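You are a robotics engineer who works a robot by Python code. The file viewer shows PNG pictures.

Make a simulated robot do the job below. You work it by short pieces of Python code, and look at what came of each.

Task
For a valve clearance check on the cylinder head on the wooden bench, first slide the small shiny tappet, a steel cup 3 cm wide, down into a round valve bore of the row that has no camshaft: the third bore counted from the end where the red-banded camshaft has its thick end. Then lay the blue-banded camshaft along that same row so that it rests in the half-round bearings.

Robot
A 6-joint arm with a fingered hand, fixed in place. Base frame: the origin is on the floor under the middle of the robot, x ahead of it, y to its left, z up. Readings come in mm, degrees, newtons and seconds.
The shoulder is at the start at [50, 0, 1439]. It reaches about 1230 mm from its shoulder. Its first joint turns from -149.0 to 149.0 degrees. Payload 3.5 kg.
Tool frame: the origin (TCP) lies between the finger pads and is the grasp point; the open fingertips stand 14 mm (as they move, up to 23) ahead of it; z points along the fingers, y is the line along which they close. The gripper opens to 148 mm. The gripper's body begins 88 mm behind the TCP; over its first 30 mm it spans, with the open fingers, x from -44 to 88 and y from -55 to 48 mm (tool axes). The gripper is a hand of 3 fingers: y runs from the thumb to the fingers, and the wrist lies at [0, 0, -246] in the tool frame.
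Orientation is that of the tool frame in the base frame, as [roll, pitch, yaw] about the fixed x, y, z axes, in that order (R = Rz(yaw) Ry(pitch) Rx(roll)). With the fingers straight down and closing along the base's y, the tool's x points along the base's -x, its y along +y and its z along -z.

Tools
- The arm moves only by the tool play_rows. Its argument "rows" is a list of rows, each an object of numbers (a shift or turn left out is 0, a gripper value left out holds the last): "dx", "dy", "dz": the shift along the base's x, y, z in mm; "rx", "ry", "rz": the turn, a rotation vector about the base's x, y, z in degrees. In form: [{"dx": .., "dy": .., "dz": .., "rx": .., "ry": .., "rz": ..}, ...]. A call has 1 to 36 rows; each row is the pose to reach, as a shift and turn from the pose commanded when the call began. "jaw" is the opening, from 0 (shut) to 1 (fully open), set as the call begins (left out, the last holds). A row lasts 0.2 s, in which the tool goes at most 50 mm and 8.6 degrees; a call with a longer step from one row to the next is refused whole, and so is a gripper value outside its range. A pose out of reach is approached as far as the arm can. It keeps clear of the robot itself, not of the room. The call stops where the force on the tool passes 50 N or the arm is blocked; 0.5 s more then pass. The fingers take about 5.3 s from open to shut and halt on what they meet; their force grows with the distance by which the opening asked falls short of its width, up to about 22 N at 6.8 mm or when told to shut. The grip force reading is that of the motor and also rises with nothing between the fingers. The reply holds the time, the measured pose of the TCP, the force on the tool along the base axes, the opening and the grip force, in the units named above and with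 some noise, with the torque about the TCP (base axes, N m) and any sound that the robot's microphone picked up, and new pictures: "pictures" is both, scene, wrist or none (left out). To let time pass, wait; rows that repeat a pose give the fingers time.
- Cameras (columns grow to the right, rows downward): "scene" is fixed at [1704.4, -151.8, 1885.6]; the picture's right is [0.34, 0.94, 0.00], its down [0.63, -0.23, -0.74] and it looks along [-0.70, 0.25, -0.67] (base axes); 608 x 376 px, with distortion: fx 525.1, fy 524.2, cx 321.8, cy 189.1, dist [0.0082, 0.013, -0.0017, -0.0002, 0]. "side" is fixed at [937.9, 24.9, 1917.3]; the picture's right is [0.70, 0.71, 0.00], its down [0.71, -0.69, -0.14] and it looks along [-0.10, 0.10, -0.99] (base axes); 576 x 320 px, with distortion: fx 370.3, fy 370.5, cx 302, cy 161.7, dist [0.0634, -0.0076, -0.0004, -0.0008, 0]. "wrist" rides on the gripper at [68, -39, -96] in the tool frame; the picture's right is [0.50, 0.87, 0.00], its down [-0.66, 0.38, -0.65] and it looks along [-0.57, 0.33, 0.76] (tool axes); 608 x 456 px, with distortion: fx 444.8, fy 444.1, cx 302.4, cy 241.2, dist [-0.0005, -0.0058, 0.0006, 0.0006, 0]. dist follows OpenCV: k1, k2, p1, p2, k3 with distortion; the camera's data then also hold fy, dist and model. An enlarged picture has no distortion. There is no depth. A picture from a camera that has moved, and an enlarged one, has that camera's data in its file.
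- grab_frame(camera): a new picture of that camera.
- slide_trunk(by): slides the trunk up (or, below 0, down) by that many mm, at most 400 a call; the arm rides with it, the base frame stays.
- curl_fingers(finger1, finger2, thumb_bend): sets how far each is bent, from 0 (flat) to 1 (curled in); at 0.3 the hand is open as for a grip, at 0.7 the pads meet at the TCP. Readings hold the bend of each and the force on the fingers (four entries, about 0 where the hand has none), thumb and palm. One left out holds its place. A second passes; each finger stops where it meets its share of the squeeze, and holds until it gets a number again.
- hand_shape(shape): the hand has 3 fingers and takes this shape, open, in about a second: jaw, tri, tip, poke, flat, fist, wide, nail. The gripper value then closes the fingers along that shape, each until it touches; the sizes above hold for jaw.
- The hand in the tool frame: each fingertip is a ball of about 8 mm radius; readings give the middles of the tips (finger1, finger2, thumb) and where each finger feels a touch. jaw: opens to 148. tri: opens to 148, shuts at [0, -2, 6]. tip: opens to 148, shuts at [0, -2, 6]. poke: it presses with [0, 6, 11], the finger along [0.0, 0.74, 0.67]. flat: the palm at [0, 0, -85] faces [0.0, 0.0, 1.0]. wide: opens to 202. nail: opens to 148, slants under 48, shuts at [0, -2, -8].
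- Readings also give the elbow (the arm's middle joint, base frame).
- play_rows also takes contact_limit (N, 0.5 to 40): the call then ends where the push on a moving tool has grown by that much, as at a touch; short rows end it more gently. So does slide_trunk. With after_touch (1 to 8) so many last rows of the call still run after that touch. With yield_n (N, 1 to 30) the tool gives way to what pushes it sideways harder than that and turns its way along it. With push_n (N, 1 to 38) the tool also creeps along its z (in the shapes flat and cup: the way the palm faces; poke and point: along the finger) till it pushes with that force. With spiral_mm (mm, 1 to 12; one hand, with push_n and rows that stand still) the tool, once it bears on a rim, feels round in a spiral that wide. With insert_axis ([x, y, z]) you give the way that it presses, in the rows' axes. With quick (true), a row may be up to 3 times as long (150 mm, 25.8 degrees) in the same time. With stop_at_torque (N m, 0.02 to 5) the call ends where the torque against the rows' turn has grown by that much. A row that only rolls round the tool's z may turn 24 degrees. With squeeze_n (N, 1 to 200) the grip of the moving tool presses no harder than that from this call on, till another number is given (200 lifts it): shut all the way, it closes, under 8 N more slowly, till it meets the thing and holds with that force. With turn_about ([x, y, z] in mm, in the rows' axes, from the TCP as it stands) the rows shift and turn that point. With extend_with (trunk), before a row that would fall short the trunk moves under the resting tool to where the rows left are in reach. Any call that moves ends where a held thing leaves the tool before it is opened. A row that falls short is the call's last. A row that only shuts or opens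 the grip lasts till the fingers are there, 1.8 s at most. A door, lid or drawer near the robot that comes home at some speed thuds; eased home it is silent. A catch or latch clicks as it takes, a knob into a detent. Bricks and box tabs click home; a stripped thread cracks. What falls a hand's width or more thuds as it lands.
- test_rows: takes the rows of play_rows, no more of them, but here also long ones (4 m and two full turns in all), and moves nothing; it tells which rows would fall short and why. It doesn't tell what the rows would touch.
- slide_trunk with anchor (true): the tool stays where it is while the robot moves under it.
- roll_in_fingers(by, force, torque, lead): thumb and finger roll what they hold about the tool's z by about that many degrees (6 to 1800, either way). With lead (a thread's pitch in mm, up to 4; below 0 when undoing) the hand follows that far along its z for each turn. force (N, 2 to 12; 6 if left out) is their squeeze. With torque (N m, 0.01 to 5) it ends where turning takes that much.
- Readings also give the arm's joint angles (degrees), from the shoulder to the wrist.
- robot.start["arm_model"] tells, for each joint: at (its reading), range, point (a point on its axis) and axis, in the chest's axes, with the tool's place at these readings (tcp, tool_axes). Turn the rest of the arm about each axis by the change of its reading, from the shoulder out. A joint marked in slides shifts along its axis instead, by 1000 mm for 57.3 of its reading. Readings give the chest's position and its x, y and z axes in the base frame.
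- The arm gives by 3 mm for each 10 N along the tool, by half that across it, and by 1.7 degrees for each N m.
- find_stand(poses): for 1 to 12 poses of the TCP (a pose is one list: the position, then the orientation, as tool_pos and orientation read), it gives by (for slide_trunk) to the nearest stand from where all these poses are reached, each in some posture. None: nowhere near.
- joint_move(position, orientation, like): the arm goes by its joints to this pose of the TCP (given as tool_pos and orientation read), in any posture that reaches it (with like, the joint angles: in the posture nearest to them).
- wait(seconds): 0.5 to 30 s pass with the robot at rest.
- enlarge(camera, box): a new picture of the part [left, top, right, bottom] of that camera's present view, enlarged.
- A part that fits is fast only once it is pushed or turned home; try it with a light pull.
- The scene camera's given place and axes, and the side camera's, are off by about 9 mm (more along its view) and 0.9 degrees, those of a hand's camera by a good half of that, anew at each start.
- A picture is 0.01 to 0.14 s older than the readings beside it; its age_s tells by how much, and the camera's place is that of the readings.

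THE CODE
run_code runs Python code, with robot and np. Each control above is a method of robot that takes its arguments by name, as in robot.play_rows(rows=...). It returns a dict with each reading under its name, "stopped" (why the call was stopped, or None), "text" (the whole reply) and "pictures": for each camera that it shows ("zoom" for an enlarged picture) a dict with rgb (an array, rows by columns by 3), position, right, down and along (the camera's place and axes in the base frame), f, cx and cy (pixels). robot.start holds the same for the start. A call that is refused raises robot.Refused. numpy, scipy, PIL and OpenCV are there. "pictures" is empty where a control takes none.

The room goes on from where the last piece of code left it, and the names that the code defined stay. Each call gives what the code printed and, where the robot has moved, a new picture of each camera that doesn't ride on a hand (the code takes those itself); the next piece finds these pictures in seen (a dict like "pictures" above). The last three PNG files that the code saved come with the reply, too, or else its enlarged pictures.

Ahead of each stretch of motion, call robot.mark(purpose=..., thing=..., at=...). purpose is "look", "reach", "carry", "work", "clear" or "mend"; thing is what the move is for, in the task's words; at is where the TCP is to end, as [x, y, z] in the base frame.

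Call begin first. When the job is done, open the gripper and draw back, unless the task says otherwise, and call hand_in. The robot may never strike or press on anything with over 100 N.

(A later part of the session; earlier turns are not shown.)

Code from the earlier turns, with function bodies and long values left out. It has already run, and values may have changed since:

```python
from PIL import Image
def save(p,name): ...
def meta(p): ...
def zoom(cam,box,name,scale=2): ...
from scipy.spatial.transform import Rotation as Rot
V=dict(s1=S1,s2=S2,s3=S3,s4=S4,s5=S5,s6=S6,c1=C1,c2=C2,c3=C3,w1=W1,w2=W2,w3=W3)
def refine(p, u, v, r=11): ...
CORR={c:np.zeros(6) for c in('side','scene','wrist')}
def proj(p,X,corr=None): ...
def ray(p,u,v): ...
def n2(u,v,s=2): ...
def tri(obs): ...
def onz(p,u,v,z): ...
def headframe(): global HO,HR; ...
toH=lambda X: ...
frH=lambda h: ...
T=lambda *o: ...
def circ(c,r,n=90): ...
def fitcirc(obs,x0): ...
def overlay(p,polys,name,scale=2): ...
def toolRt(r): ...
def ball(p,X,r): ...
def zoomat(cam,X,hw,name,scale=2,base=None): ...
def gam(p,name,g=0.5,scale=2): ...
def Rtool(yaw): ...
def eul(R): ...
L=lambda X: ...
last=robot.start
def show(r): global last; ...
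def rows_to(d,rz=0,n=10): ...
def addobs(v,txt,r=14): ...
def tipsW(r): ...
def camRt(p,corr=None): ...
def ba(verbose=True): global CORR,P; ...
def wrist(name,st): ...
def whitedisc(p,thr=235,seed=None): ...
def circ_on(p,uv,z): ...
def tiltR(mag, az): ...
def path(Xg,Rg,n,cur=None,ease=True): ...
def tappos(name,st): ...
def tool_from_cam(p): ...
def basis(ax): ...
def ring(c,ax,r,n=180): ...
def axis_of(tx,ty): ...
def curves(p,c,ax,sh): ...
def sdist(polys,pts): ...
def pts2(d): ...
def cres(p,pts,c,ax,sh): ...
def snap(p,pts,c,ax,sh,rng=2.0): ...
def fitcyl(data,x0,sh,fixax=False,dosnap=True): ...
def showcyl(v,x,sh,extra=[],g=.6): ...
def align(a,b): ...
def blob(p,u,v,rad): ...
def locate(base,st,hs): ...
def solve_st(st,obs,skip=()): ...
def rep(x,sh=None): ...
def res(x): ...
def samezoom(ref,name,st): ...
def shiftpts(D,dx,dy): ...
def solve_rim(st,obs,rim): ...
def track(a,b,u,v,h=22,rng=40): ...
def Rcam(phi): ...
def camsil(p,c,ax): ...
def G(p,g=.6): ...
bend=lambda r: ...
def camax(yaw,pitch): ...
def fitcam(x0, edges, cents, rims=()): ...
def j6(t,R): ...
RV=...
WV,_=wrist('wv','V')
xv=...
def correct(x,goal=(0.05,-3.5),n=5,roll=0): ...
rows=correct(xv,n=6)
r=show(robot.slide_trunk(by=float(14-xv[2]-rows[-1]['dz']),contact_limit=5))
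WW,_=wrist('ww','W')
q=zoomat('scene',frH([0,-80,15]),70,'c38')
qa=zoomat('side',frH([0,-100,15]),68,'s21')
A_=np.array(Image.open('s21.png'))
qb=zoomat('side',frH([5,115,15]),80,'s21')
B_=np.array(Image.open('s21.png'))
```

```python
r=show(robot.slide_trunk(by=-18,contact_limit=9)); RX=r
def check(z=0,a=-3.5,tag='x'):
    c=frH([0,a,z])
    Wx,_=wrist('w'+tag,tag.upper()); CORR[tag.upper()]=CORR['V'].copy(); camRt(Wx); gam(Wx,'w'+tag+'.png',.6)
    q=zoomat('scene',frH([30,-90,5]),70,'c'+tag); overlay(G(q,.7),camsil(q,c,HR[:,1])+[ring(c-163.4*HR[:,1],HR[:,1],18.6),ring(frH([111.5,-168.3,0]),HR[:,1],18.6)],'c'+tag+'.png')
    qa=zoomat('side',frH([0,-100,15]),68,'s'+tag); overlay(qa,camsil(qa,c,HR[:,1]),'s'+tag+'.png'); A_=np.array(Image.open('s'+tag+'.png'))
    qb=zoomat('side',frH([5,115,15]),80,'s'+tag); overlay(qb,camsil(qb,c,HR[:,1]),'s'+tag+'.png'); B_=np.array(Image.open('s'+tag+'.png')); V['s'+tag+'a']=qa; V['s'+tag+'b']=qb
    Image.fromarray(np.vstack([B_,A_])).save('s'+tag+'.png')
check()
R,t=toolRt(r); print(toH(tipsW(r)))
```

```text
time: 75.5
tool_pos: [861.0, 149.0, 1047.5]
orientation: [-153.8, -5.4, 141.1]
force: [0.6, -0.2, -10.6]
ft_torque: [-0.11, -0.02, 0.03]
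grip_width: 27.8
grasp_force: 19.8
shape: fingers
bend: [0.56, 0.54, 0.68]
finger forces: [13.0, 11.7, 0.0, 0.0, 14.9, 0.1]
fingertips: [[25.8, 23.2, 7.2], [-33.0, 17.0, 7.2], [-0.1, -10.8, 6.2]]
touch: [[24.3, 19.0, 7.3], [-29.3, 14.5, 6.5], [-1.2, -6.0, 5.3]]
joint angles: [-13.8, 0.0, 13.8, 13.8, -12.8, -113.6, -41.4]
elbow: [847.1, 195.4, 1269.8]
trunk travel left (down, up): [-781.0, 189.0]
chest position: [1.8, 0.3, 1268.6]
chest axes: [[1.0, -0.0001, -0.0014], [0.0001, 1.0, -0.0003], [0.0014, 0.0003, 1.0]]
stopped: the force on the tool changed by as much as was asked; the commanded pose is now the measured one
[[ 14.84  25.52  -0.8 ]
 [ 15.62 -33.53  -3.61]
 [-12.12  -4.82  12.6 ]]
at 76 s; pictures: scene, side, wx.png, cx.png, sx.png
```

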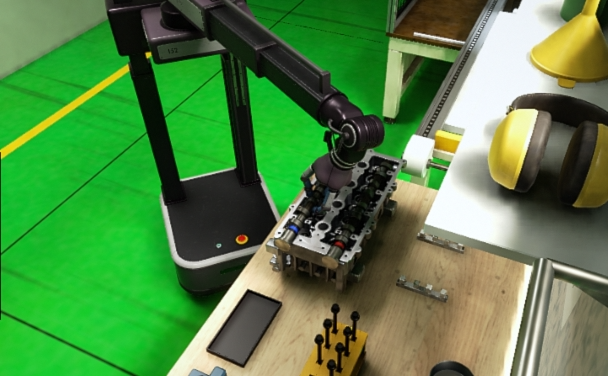

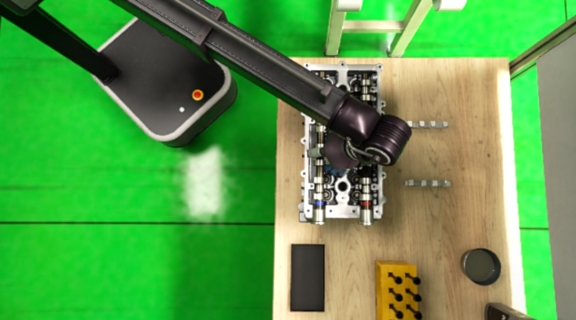

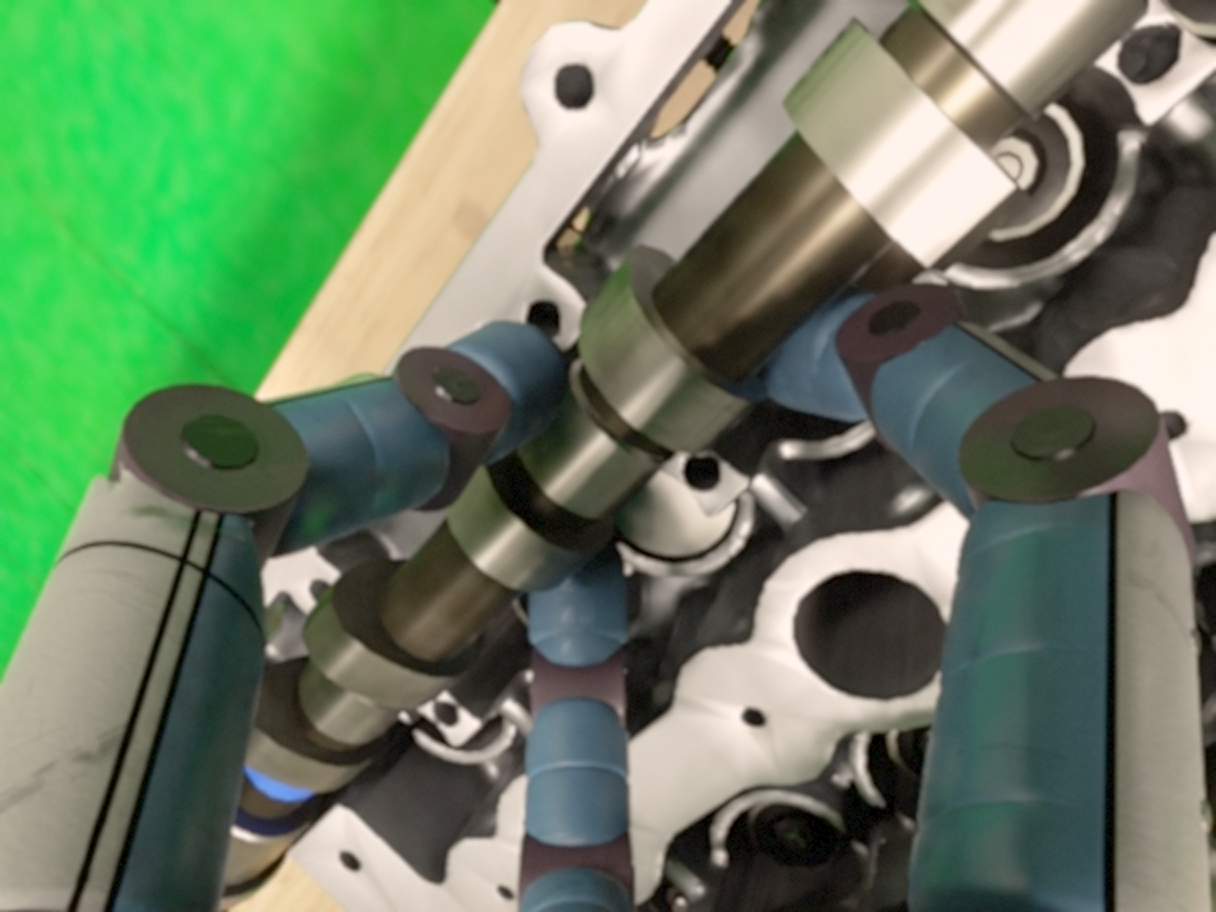

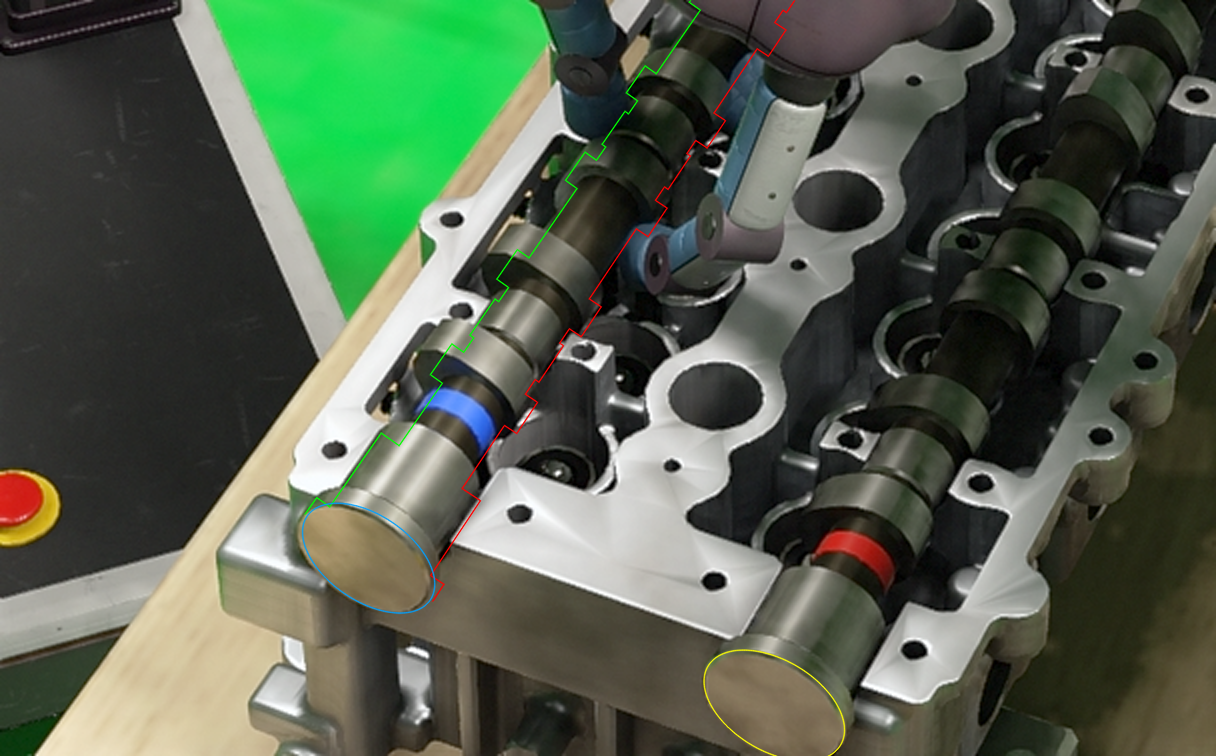

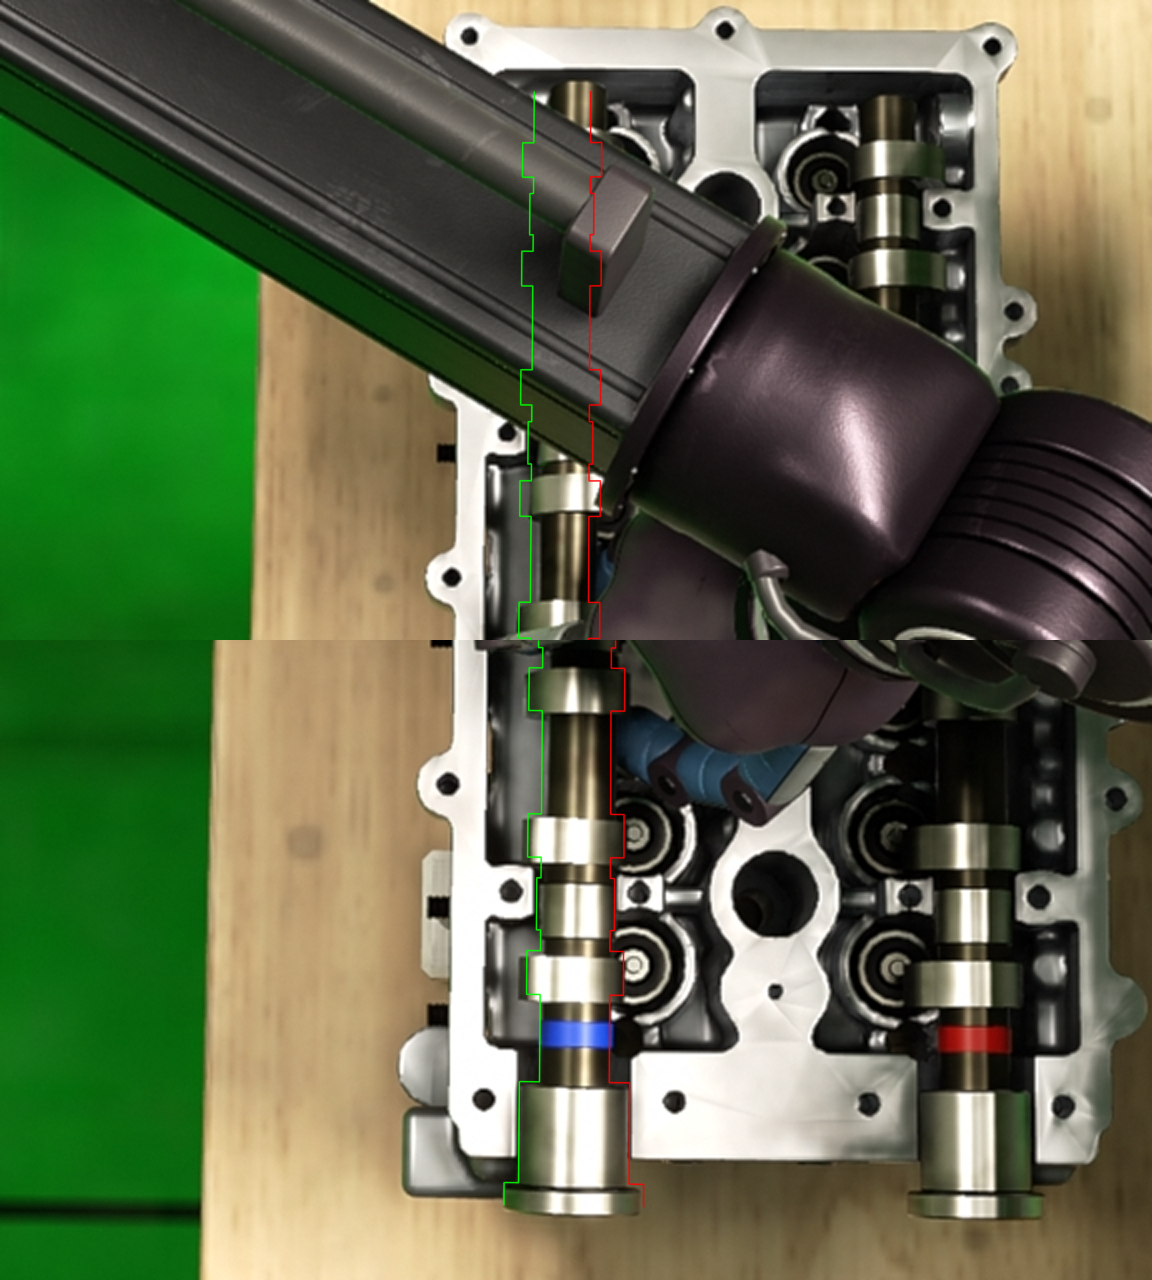

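```python
r=show(robot.wait(seconds=0.8)); RY=r
check(z=5,a=-4.5,tag='y')
```

```text
time: 76.3
tool_pos: [860.4, 148.4, 1048.7]
orientation: [-153.8, -5.2, 141.3]
force: [-0.4, 0.4, -10.2]
mean force: [0.11, -0.04, -10.18]
ft_torque: [-0.06, -0.04, -0.03]
grip_width: 27.8
grasp_force: 19.8
shape: fingers
bend: [0.55, 0.54, 0.68]
finger forces: [12.9, 11.6, 0.0, 0.0, 14.8, 0.0]
fingertips: [[25.8, 23.2, 7.2], [-33.7, 18.2, 6.7], [-0.1, -10.8, 6.2]]
touch: [[23.6, 20.2, 7.0], [-28.6, 14.7, 7.2], [-0.8, -6.0, 6.0]]
joint angles: [-13.8, 0.0, 13.8, 13.8, -12.8, -113.6, -41.3]
elbow: [847.1, 195.4, 1269.8]
trunk travel left (down, up): [-781.0, 189.0]
chest position: [0.6, 1.0, 1270.5]
chest axes: [[1.0, 0.0001, -0.0008], [-0.0001, 1.0, -0.0002], [0.0008, 0.0002, 1.0]]
at 76 s; pictures: scene, side, wy.png, cy.png, sy.png
```

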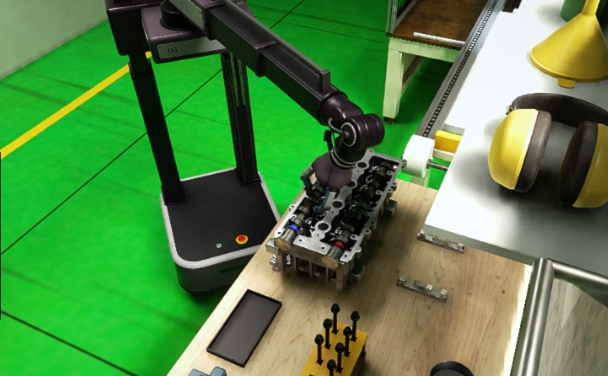

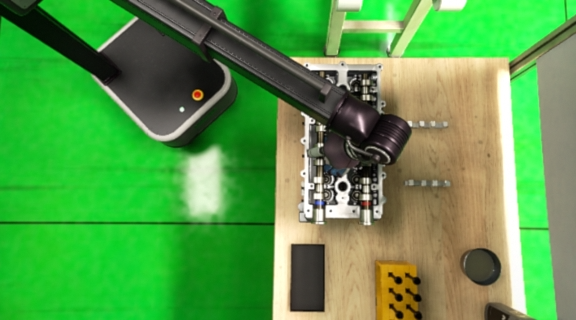

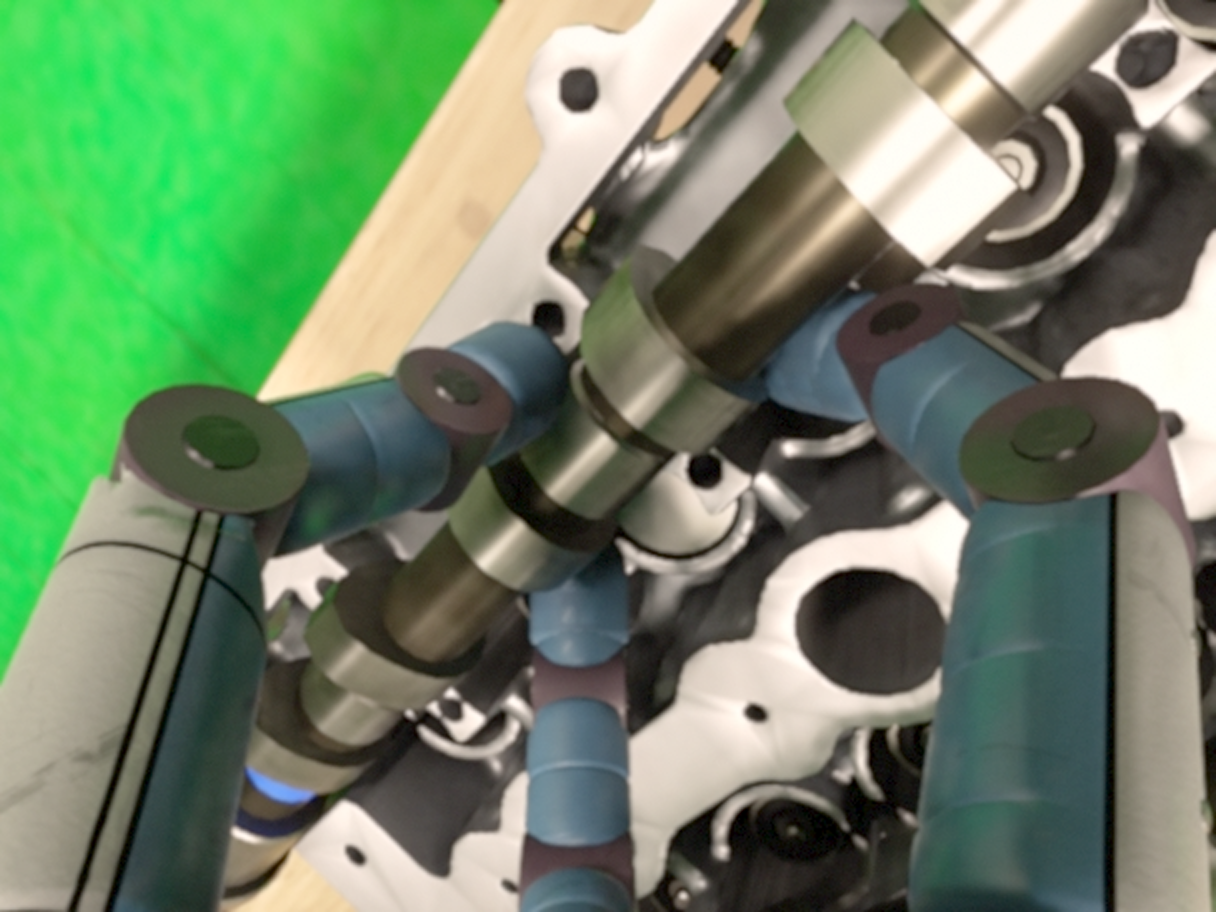

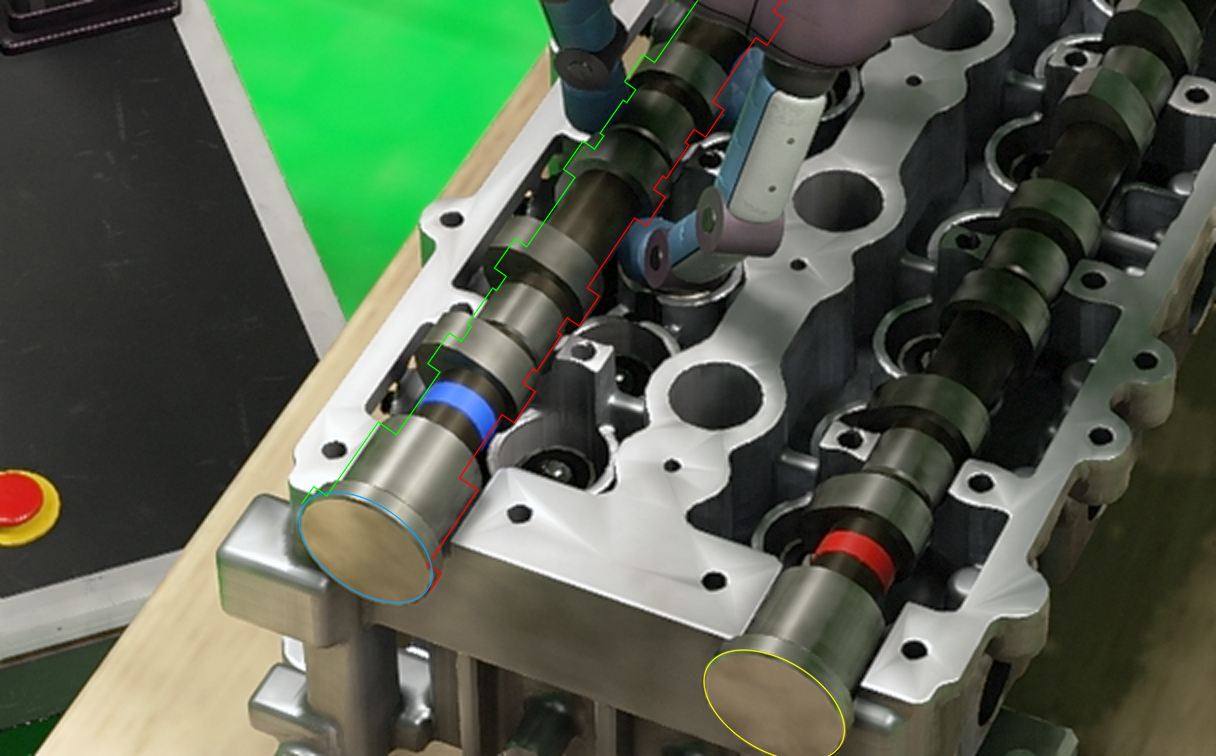

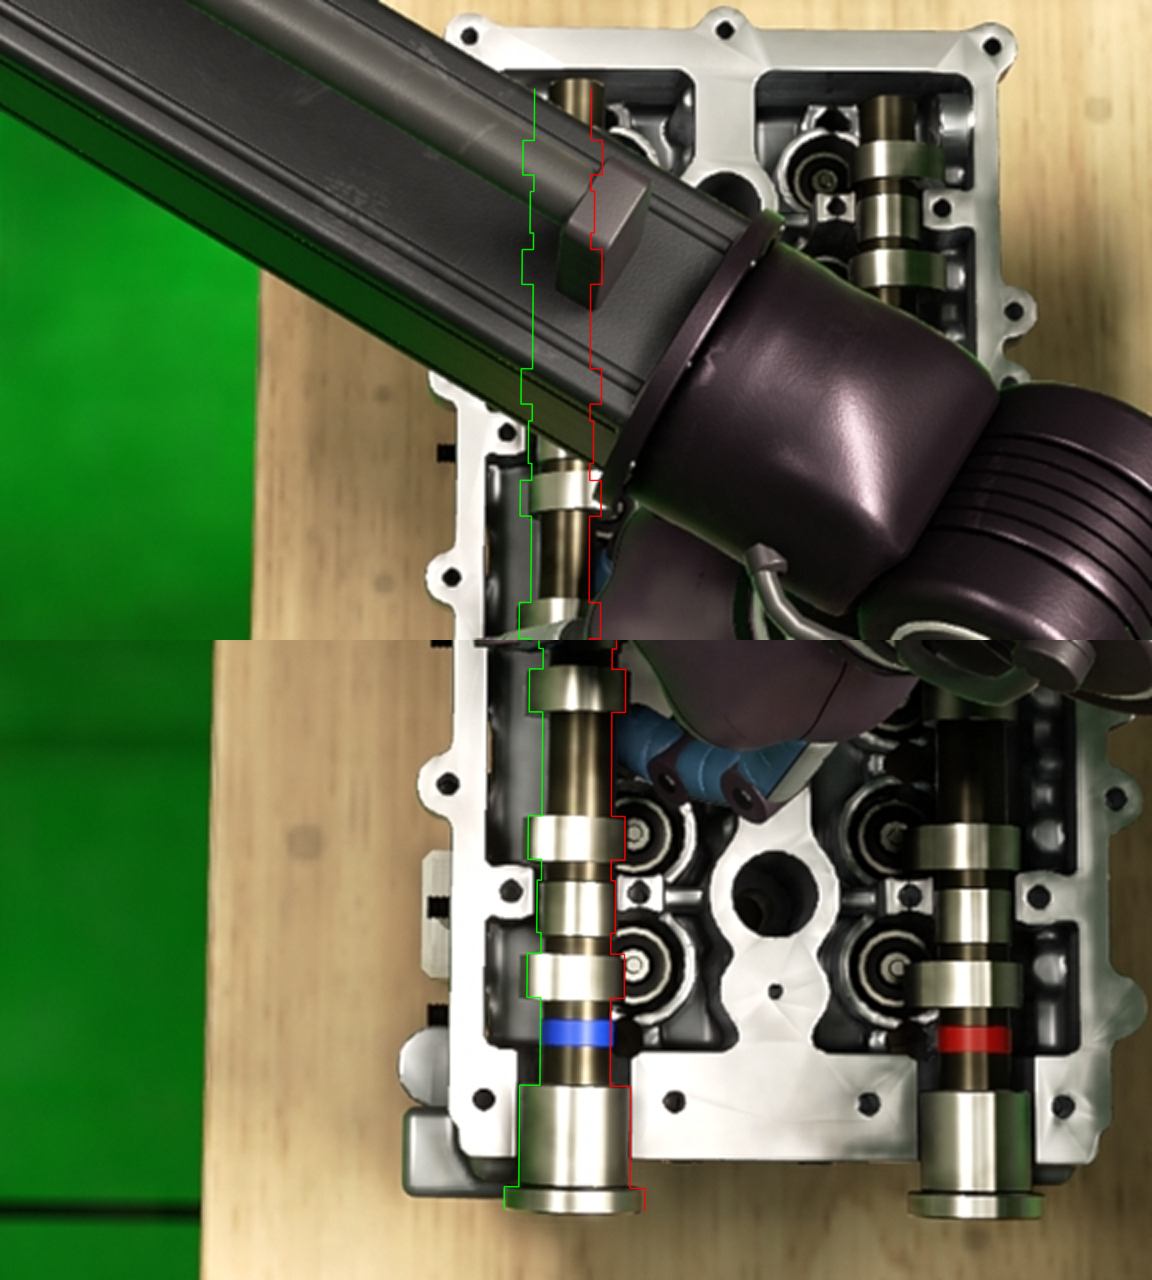

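```python
solve_st('W',[(n,WW,*n2(u,v),0) for n,u,v in [('L2',598,95),('H2',764,690),('BI0',376,833),('BI2',717,457),('BI3',1135,67),('BI1',471,690)]])
solve_st('Y',[(n,V['wy'],*n2(u,v),0) for n,u,v in [('L2',578,89),('H2',756,713),('BI0',356,855),('BI2',705,469),('BI3',1146,58),('BI1',452,710),('BL2',549,319)]])
for st,v in(('V','wv'),('W','ww'),('Y','wy')):
    R,t=camRt(V[v]); print(st,toH(t))
Rv,tv=camRt(WV); cj=Rv.T@(frH(xv[:3])-tv); ca=Rv.T@camax(*xv[3:])
for v in('ww','wy'):
    R,t=camRt(V[v]); print(v,'if unshifted in hand',toH(t+R@cj),np.degrees((R@ca)@HR))
q=zoomat('side',frH([50,170,5]),54,'s23')
q=zoomat('side',frH([0,-100,5]),68,'s24')
q=zoomat('scene',frH([0,140,5]),55,'c39'); gam(q,'c39.png',.6)
```

```text
W [ 0.63 -0.16 -1.06 -0.05 -0.05  0.02] sd [0.36 0.37 0.15 0.11 0.12 0.07] {'L2': [0.01, 0.12], 'H2': [0.06, 0.0], 'BI0': [-0.01, 0.0], 'BI2': [0.06, 0.12], 'BI3': [-0.03, -0.16], 'BI1': [-0.12, -0.14]}
Y [ 0.75 -0.42 -0.39  0.03 -0.01  0.02] sd [0.34 0.3  0.15 0.1  0.12 0.08] {'L2': [0.08, 0.18], 'H2': [-0.06, -0.06], 'BI0': [0.04, 0.05], 'BI2': [0.08, 0.24], 'BI3': [0.02, -0.17], 'BI1': [-0.11, -0.24], 'BL2': [-0.08, 0.01]}
V [ 12.9   66.76 158.77]
W [  5.9   62.61 141.19]
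Y [  6.83  61.95 133.26]
ww if unshifted in hand [-0.35 -3.75 14.46] [-0.07 57.3  -0.08]
wy if unshifted in hand [ 0.16 -4.2   6.44] [-0.04 57.3   0.01]
at 76 s; pictures: s23.png, s24.png, c39.png
```

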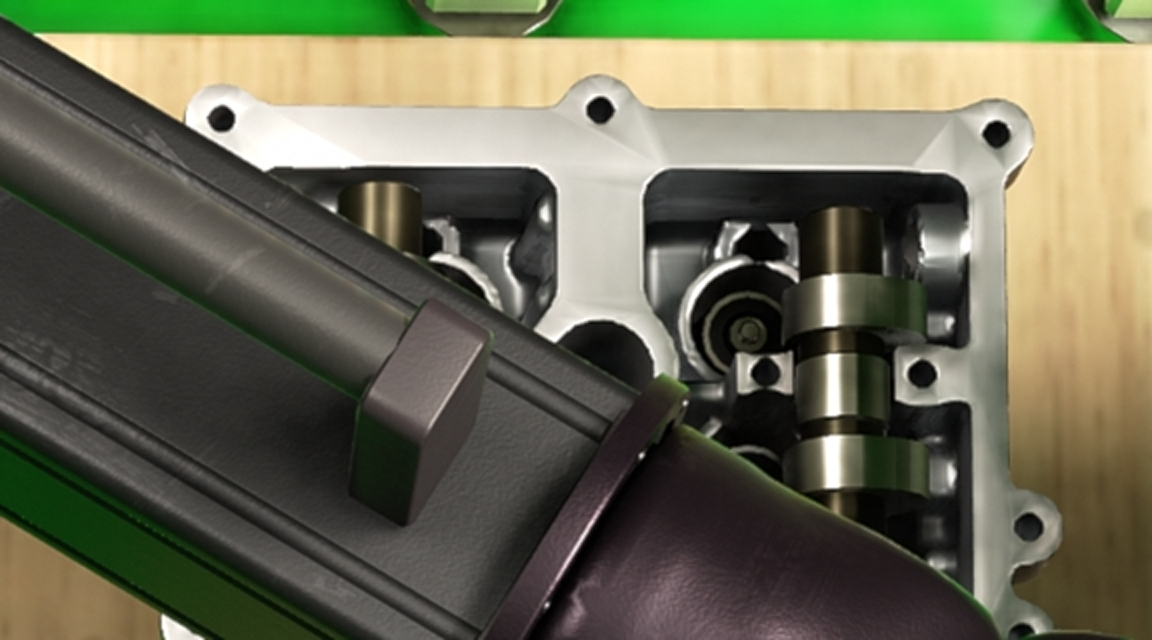

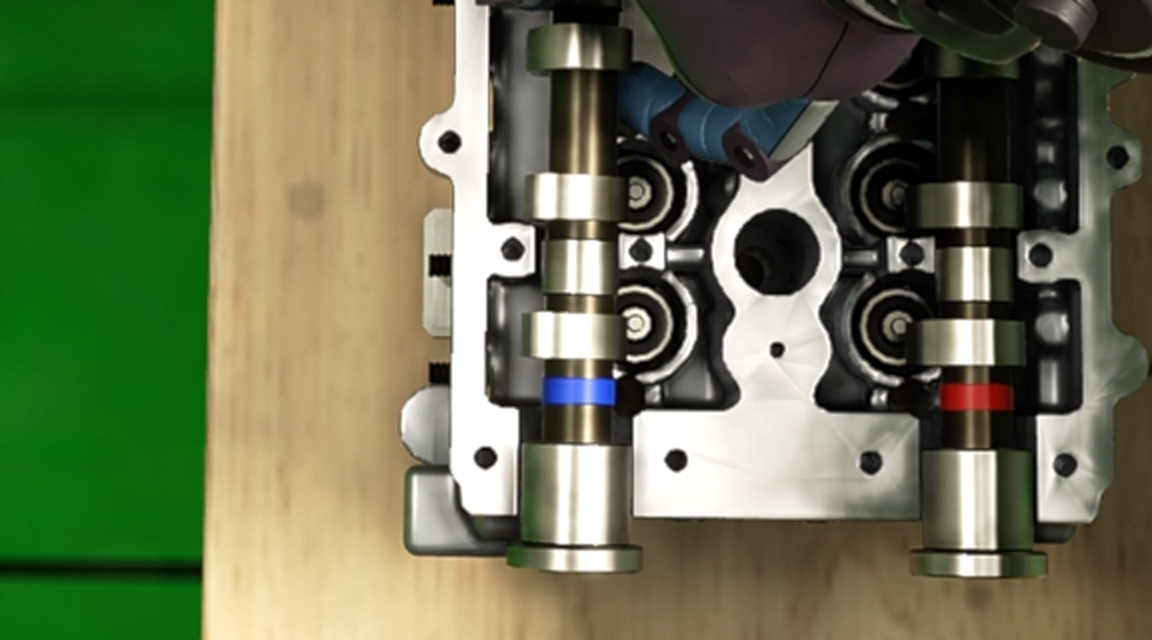

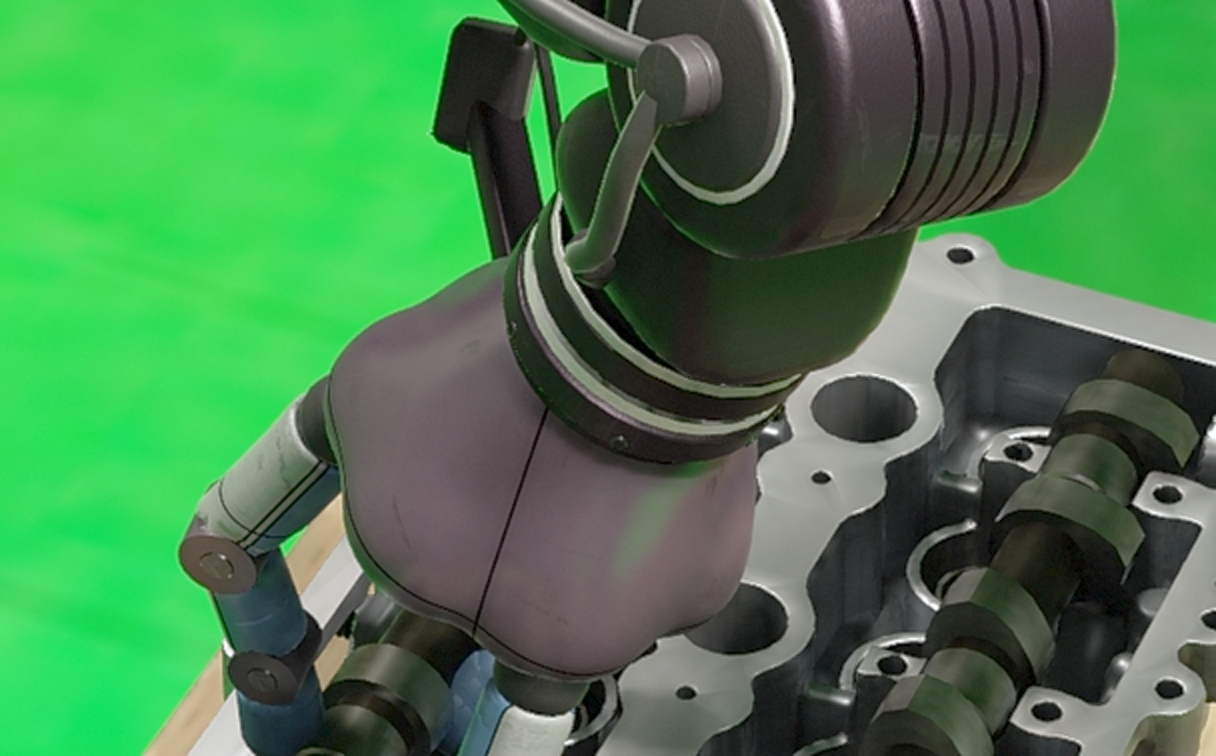

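```python
xr=fitcam([111,-4.6,0,0,0],[('s23',802,240,9.4),('s23',882,242,9.4),('s24',941,428,9.4),('s24',1010,430,9.4),('s24',922,495,15),('s24',1033,497,15),('s24',909,562,19),('s24',1047,565,19)],[('c1',675,523,-163.4)],[('s23',846,207,203.5,9.4),('s24',978,576,-163.4,19),('c39',1137,349,203.5,9.4),('c39',1183,390,203.5,9.4),('s24',978,449,-129.4,15),('s24',975,183,-54.6,13.5),('s23',847,353,167.1,10.9)])
xy=fitcam([2,-4,7,.7,1],[('s23',338,205,9.4),('s23',421,215,9.4),('s24',550,120,9.4),('s24',618,150,9.4),('s24',544,422,9.4),('s24',613,424,9.4),('s24',521,490,15),('s24',630,492,15),('s24',506,557,19),('s24',643,560,19),
('wy',770,152,9.4),('wy',680,262,9.4),('wy',865,265,9.4),('wy',415,562,9.4),('wy',490,614,9.4)],[('cy',368,548,-163.4)],[('s23',381,181,203.5,9.4),('s24',575,573,-163.4,19),('s24',577,444,-129.4,15),('s24',583,174,-54.6,13.5),('wy',700,340,25.3,9.4),('wy',850,195,54.6,13.5),('wy',900,70,66.8,13.5)])
overlay(G(V['wy']),camsil(V['wy'],frH(xy[:3]),camax(*xy[3:])),'wy.png')
```

```text
J2 b,a,z yaw pitch [111.59  -4.99  -1.92   0.05  -0.42] sd [0.11 0.15 0.32 0.04 0.09] res [-0.72  0.2   0.33 -0.22  0.12  0.21 -0.16 -0.25  0.48 -0.04 -0.38  1.57 -0.13 -0.88  0.64 -0.27  1.15  0.59]
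J2 b,a,z yaw pitch [ 1.99 -5.26  5.96  0.72  0.39] sd [0.1  0.11 0.37 0.04 0.14] res [ 0.1   0.17  0.01  0.34 -0.01  0.27  0.36 -0.33  0.1  -0.45  0.4   0.04 -0.03 -0.22 -0.56  0.94  0.11 -0.8   0.15 -0.3   0.72  0.4  -0.86  1.25
  0.67]
at 76 s; pictures: wy.png
```

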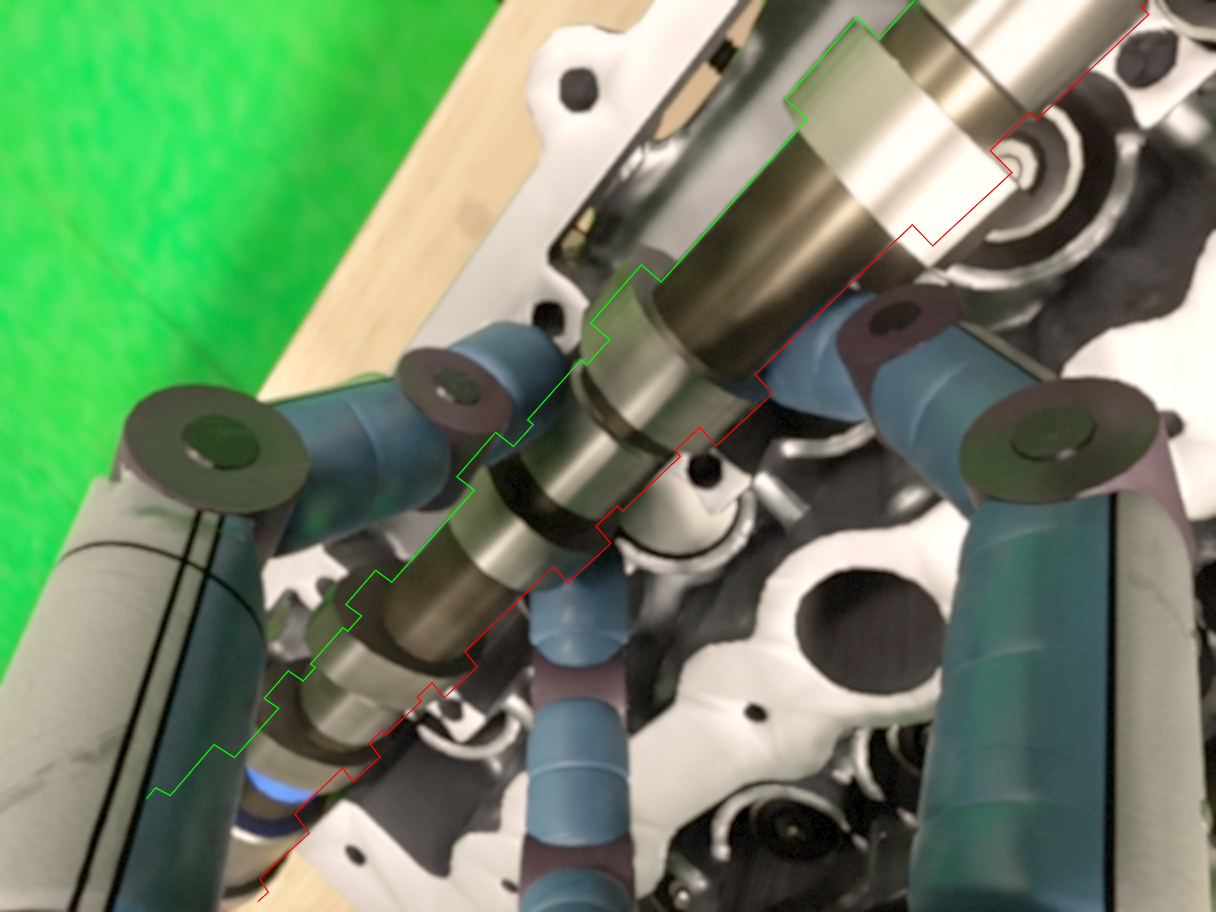

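```python
x=xy.copy(); x[4]=0.55
rows=correct(x,goal=(0.2,-4.2),n=4)
r=show(robot.play_rows(rows=rows))
r=show(robot.slide_trunk(by=float(-4.5-rows[-1]['dz']),contact_limit=25))
r=show(robot.wait(seconds=0.5)); RZ=r
check(z=0,a=-4.2,tag='z')
```

```text
-113.1809301594696 {'dx': -2.070115684678626, 'dy': -0.49436886813160186, 'dz': -0.05854610275244001, 'rx': -0.38927393943029565, 'ry': -0.38850192156247765, 'rz': 0.7223948120152922}
time: 77.7
tool_pos: [858.6, 147.7, 1049.4]
orientation: [-153.8, -4.7, 141.9]
force: [0.2, -0.2, -10.3]
ft_torque: [-0.08, -0.04, -0.02]
grip_width: 27.8
grasp_force: 19.9
shape: fingers
bend: [0.55, 0.54, 0.68]
finger forces: [12.8, 11.6, 0.1, 0.1, 14.8, 0.0]
fingertips: [[25.8, 23.2, 7.2], [-33.7, 18.2, 6.7], [-0.1, -10.8, 6.2]]
touch: [[24.0, 19.2, 7.5], [-29.6, 13.9, 7.3], [-1.1, -6.2, 5.8]]
joint angles: [-14.0, 0.0, 13.7, 13.7, -13.4, -113.1, -41.7]
elbow: [843.5, 197.7, 1269.9]
joints allow a turn about the tool's z of: [210.0, -130.0]
trunk travel left (down, up): [-781.0, 189.0]
chest position: [0.5, 1.0, 1270.5]
chest axes: [[1.0, 0.0, -0.0008], [0.0, 1.0, -0.0003], [0.0008, 0.0003, 1.0]]
time: 78.6
tool_pos: [858.7, 147.9, 1044.9]
orientation: [-153.7, -4.8, 141.8]
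force: [2.9, 1.6, 2.4]
ft_torque: [0.05, 0.06, -0.03]
grip_width: 27.3
grasp_force: 21.6
shape: fingers
bend: [0.56, 0.54, 0.68]
finger forces: [12.9, 11.4, 0.0, 0.0, 18.5, 0.0]
fingertips: [[24.1, 24.3, 7.0], [-33.5, 18.4, 8.5], [0.6, -9.7, 5.9]]
touch: [[24.0, 20.2, 6.8], [-28.8, 14.6, 7.1], [-0.9, -6.6, 4.9]]
joint angles: [-14.0, 0.0, 13.7, 13.7, -13.4, -113.3, -41.6]
elbow: [845.3, 199.5, 1264.2]
trunk travel left (down, up): [-777.0, 193.0]
chest position: [-0.0, -0.7, 1264.9]
chest axes: [[1.0, 0.0, 0.0001], [0.0, 1.0, -0.0001], [-0.0001, 0.0001, 1.0]]
time: 79.1
tool_pos: [858.7, 147.9, 1044.8]
orientation: [-153.7, -4.8, 141.7]
force: [2.3, 0.4, 4.0]
mean force: [2.0, 0.54, 3.97]
ft_torque: [0.02, 0.05, -0.04]
grip_width: 27.3
grasp_force: 21.3
shape: fingers
bend: [0.56, 0.54, 0.68]
finger forces: [12.8, 11.2, 0.1, 0.1, 18.8, 0.0]
fingertips: [[24.1, 24.3, 7.0], [-33.5, 18.4, 8.5], [0.6, -9.7, 5.9]]
touch: [[23.3, 19.9, 6.7], [-28.9, 13.9, 6.9], [-0.6, -5.4, 4.9]]
joint angles: [-14.0, 0.0, 13.7, 13.7, -13.3, -113.4, -41.6]
elbow: [845.3, 199.5, 1264.2]
trunk travel left (down, up): [-777.0, 193.0]
chest position: [-0.1, -0.8, 1264.7]
chest axes: [[1.0, 0.0001, 0.0001], [-0.0001, 1.0, -0.0001], [-0.0001, 0.0001, 1.0]]
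at 79 s; pictures: scene, side, wz.png, cz.png, sz.png
```

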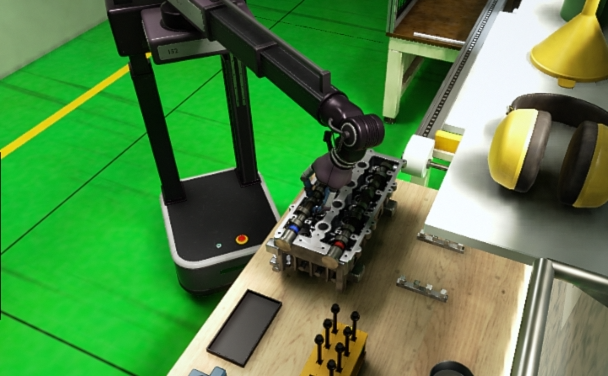

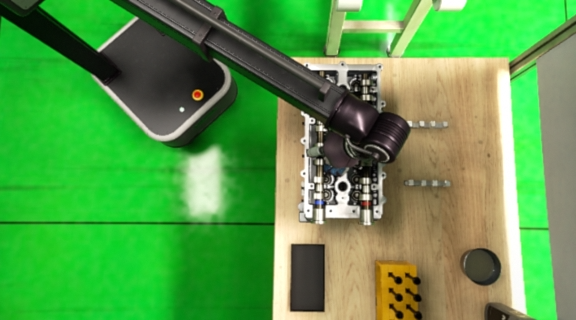

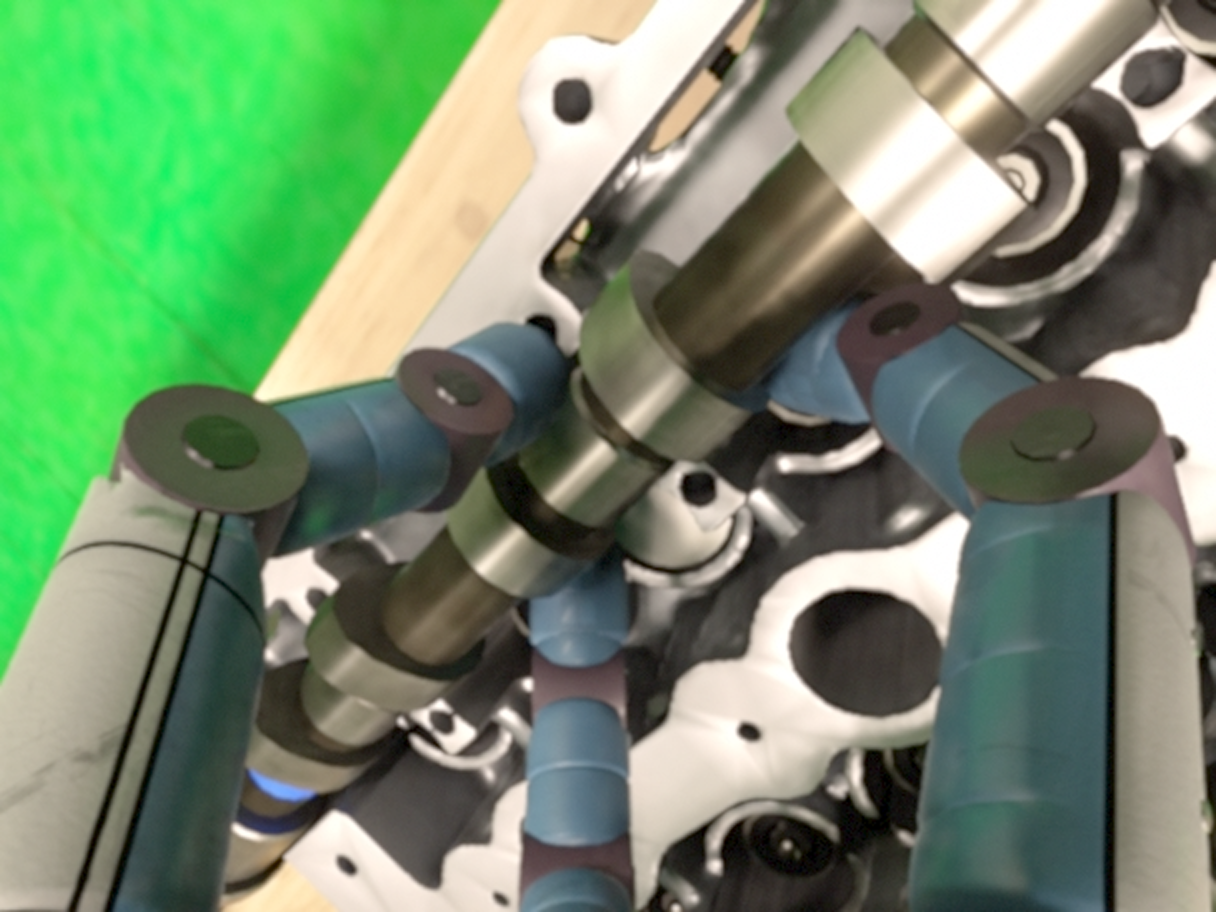

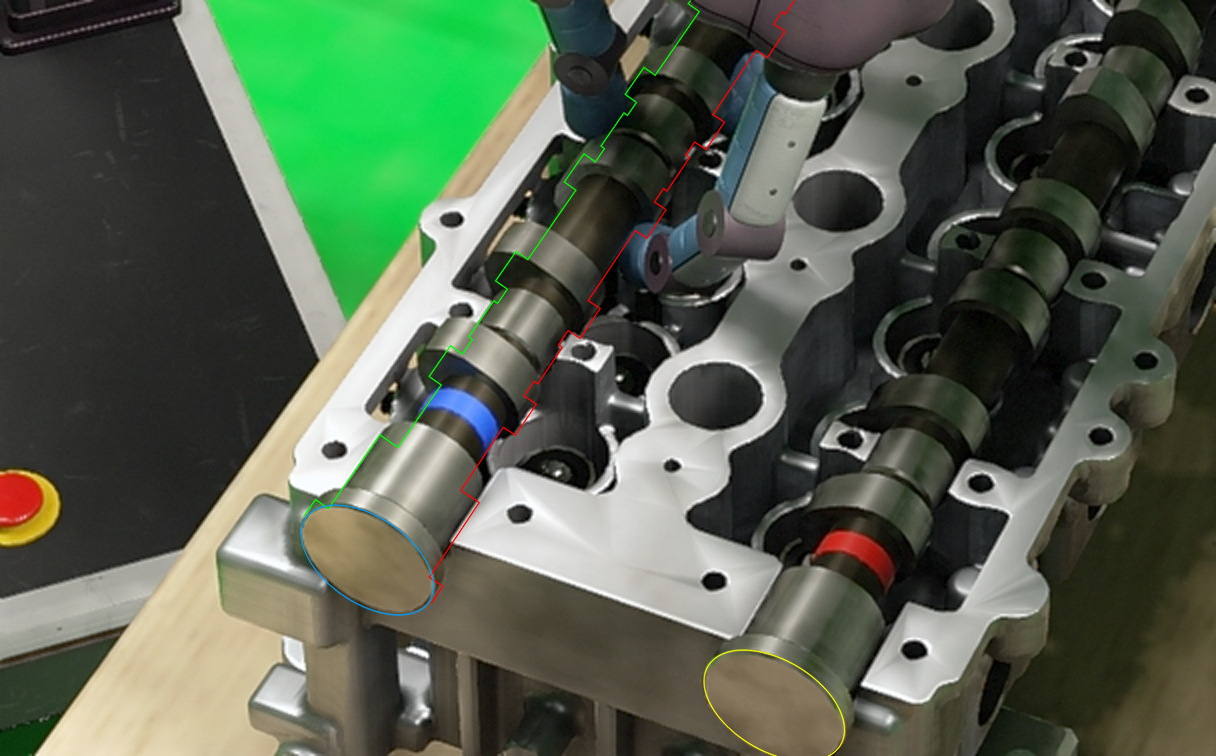

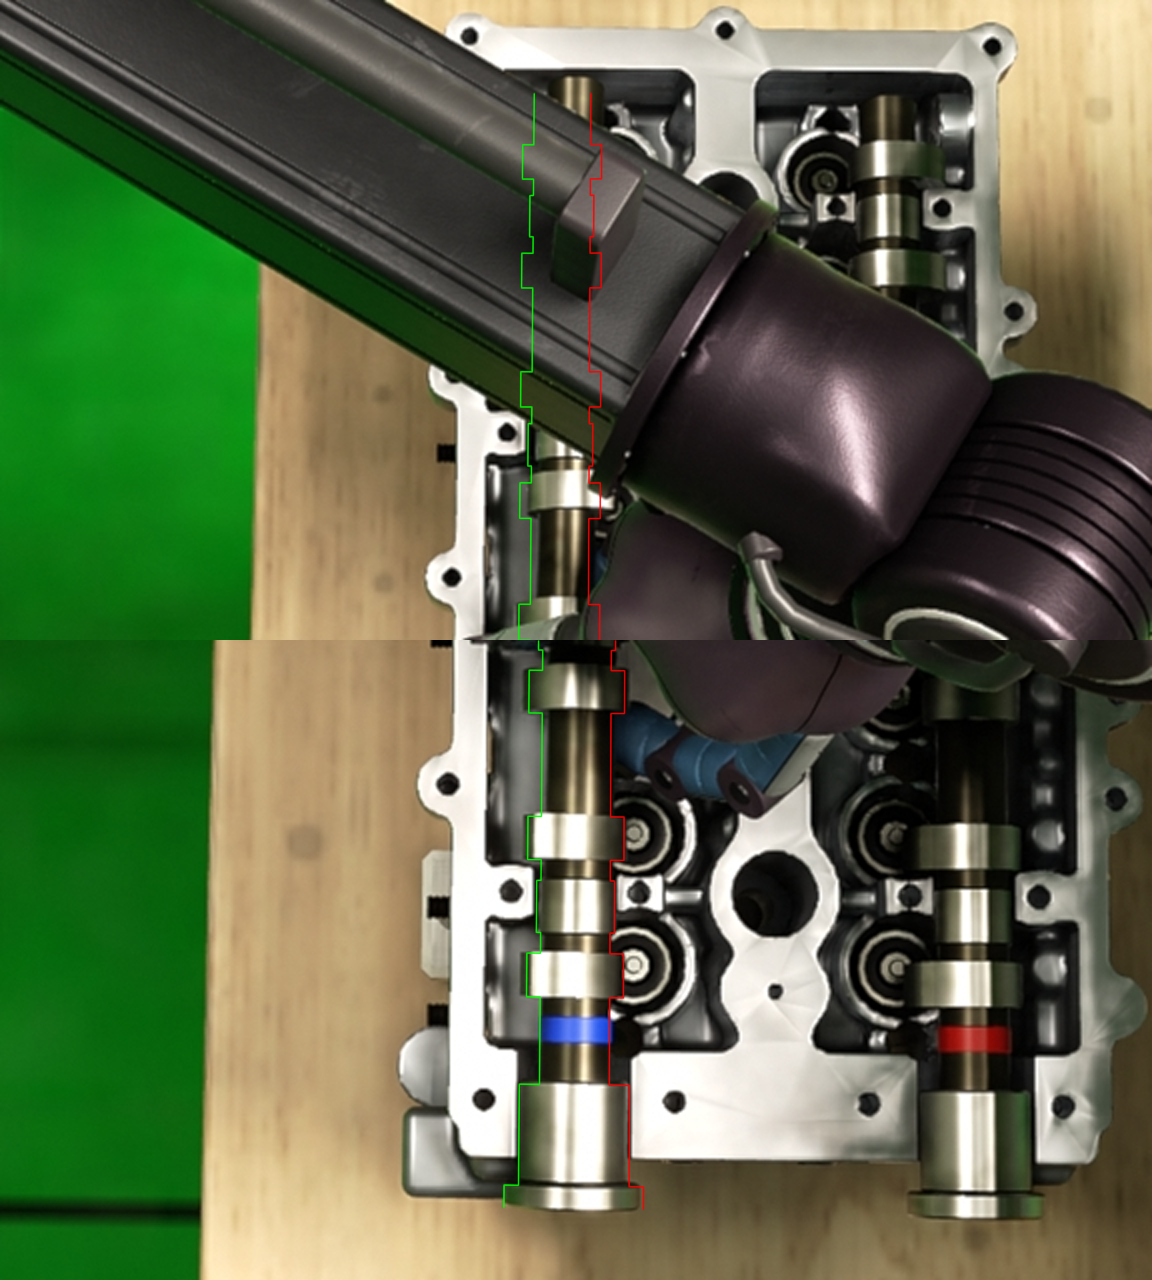

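```python
q=zoomat('scene',frH([55,-160,0]),48,'c40'); gam(q,'c40.png',.7)
q=zoomat('side',frH([55,-140,0]),48,'s25')
q=zoomat('wrist',frH([-5,20,-5]),90,'wz2',base=V['wz']); q['st']='Z'; gam(q,'wz2.png',.55)
```

```text
at 79 s; pictures: c40.png, s25.png, wz2.png
```

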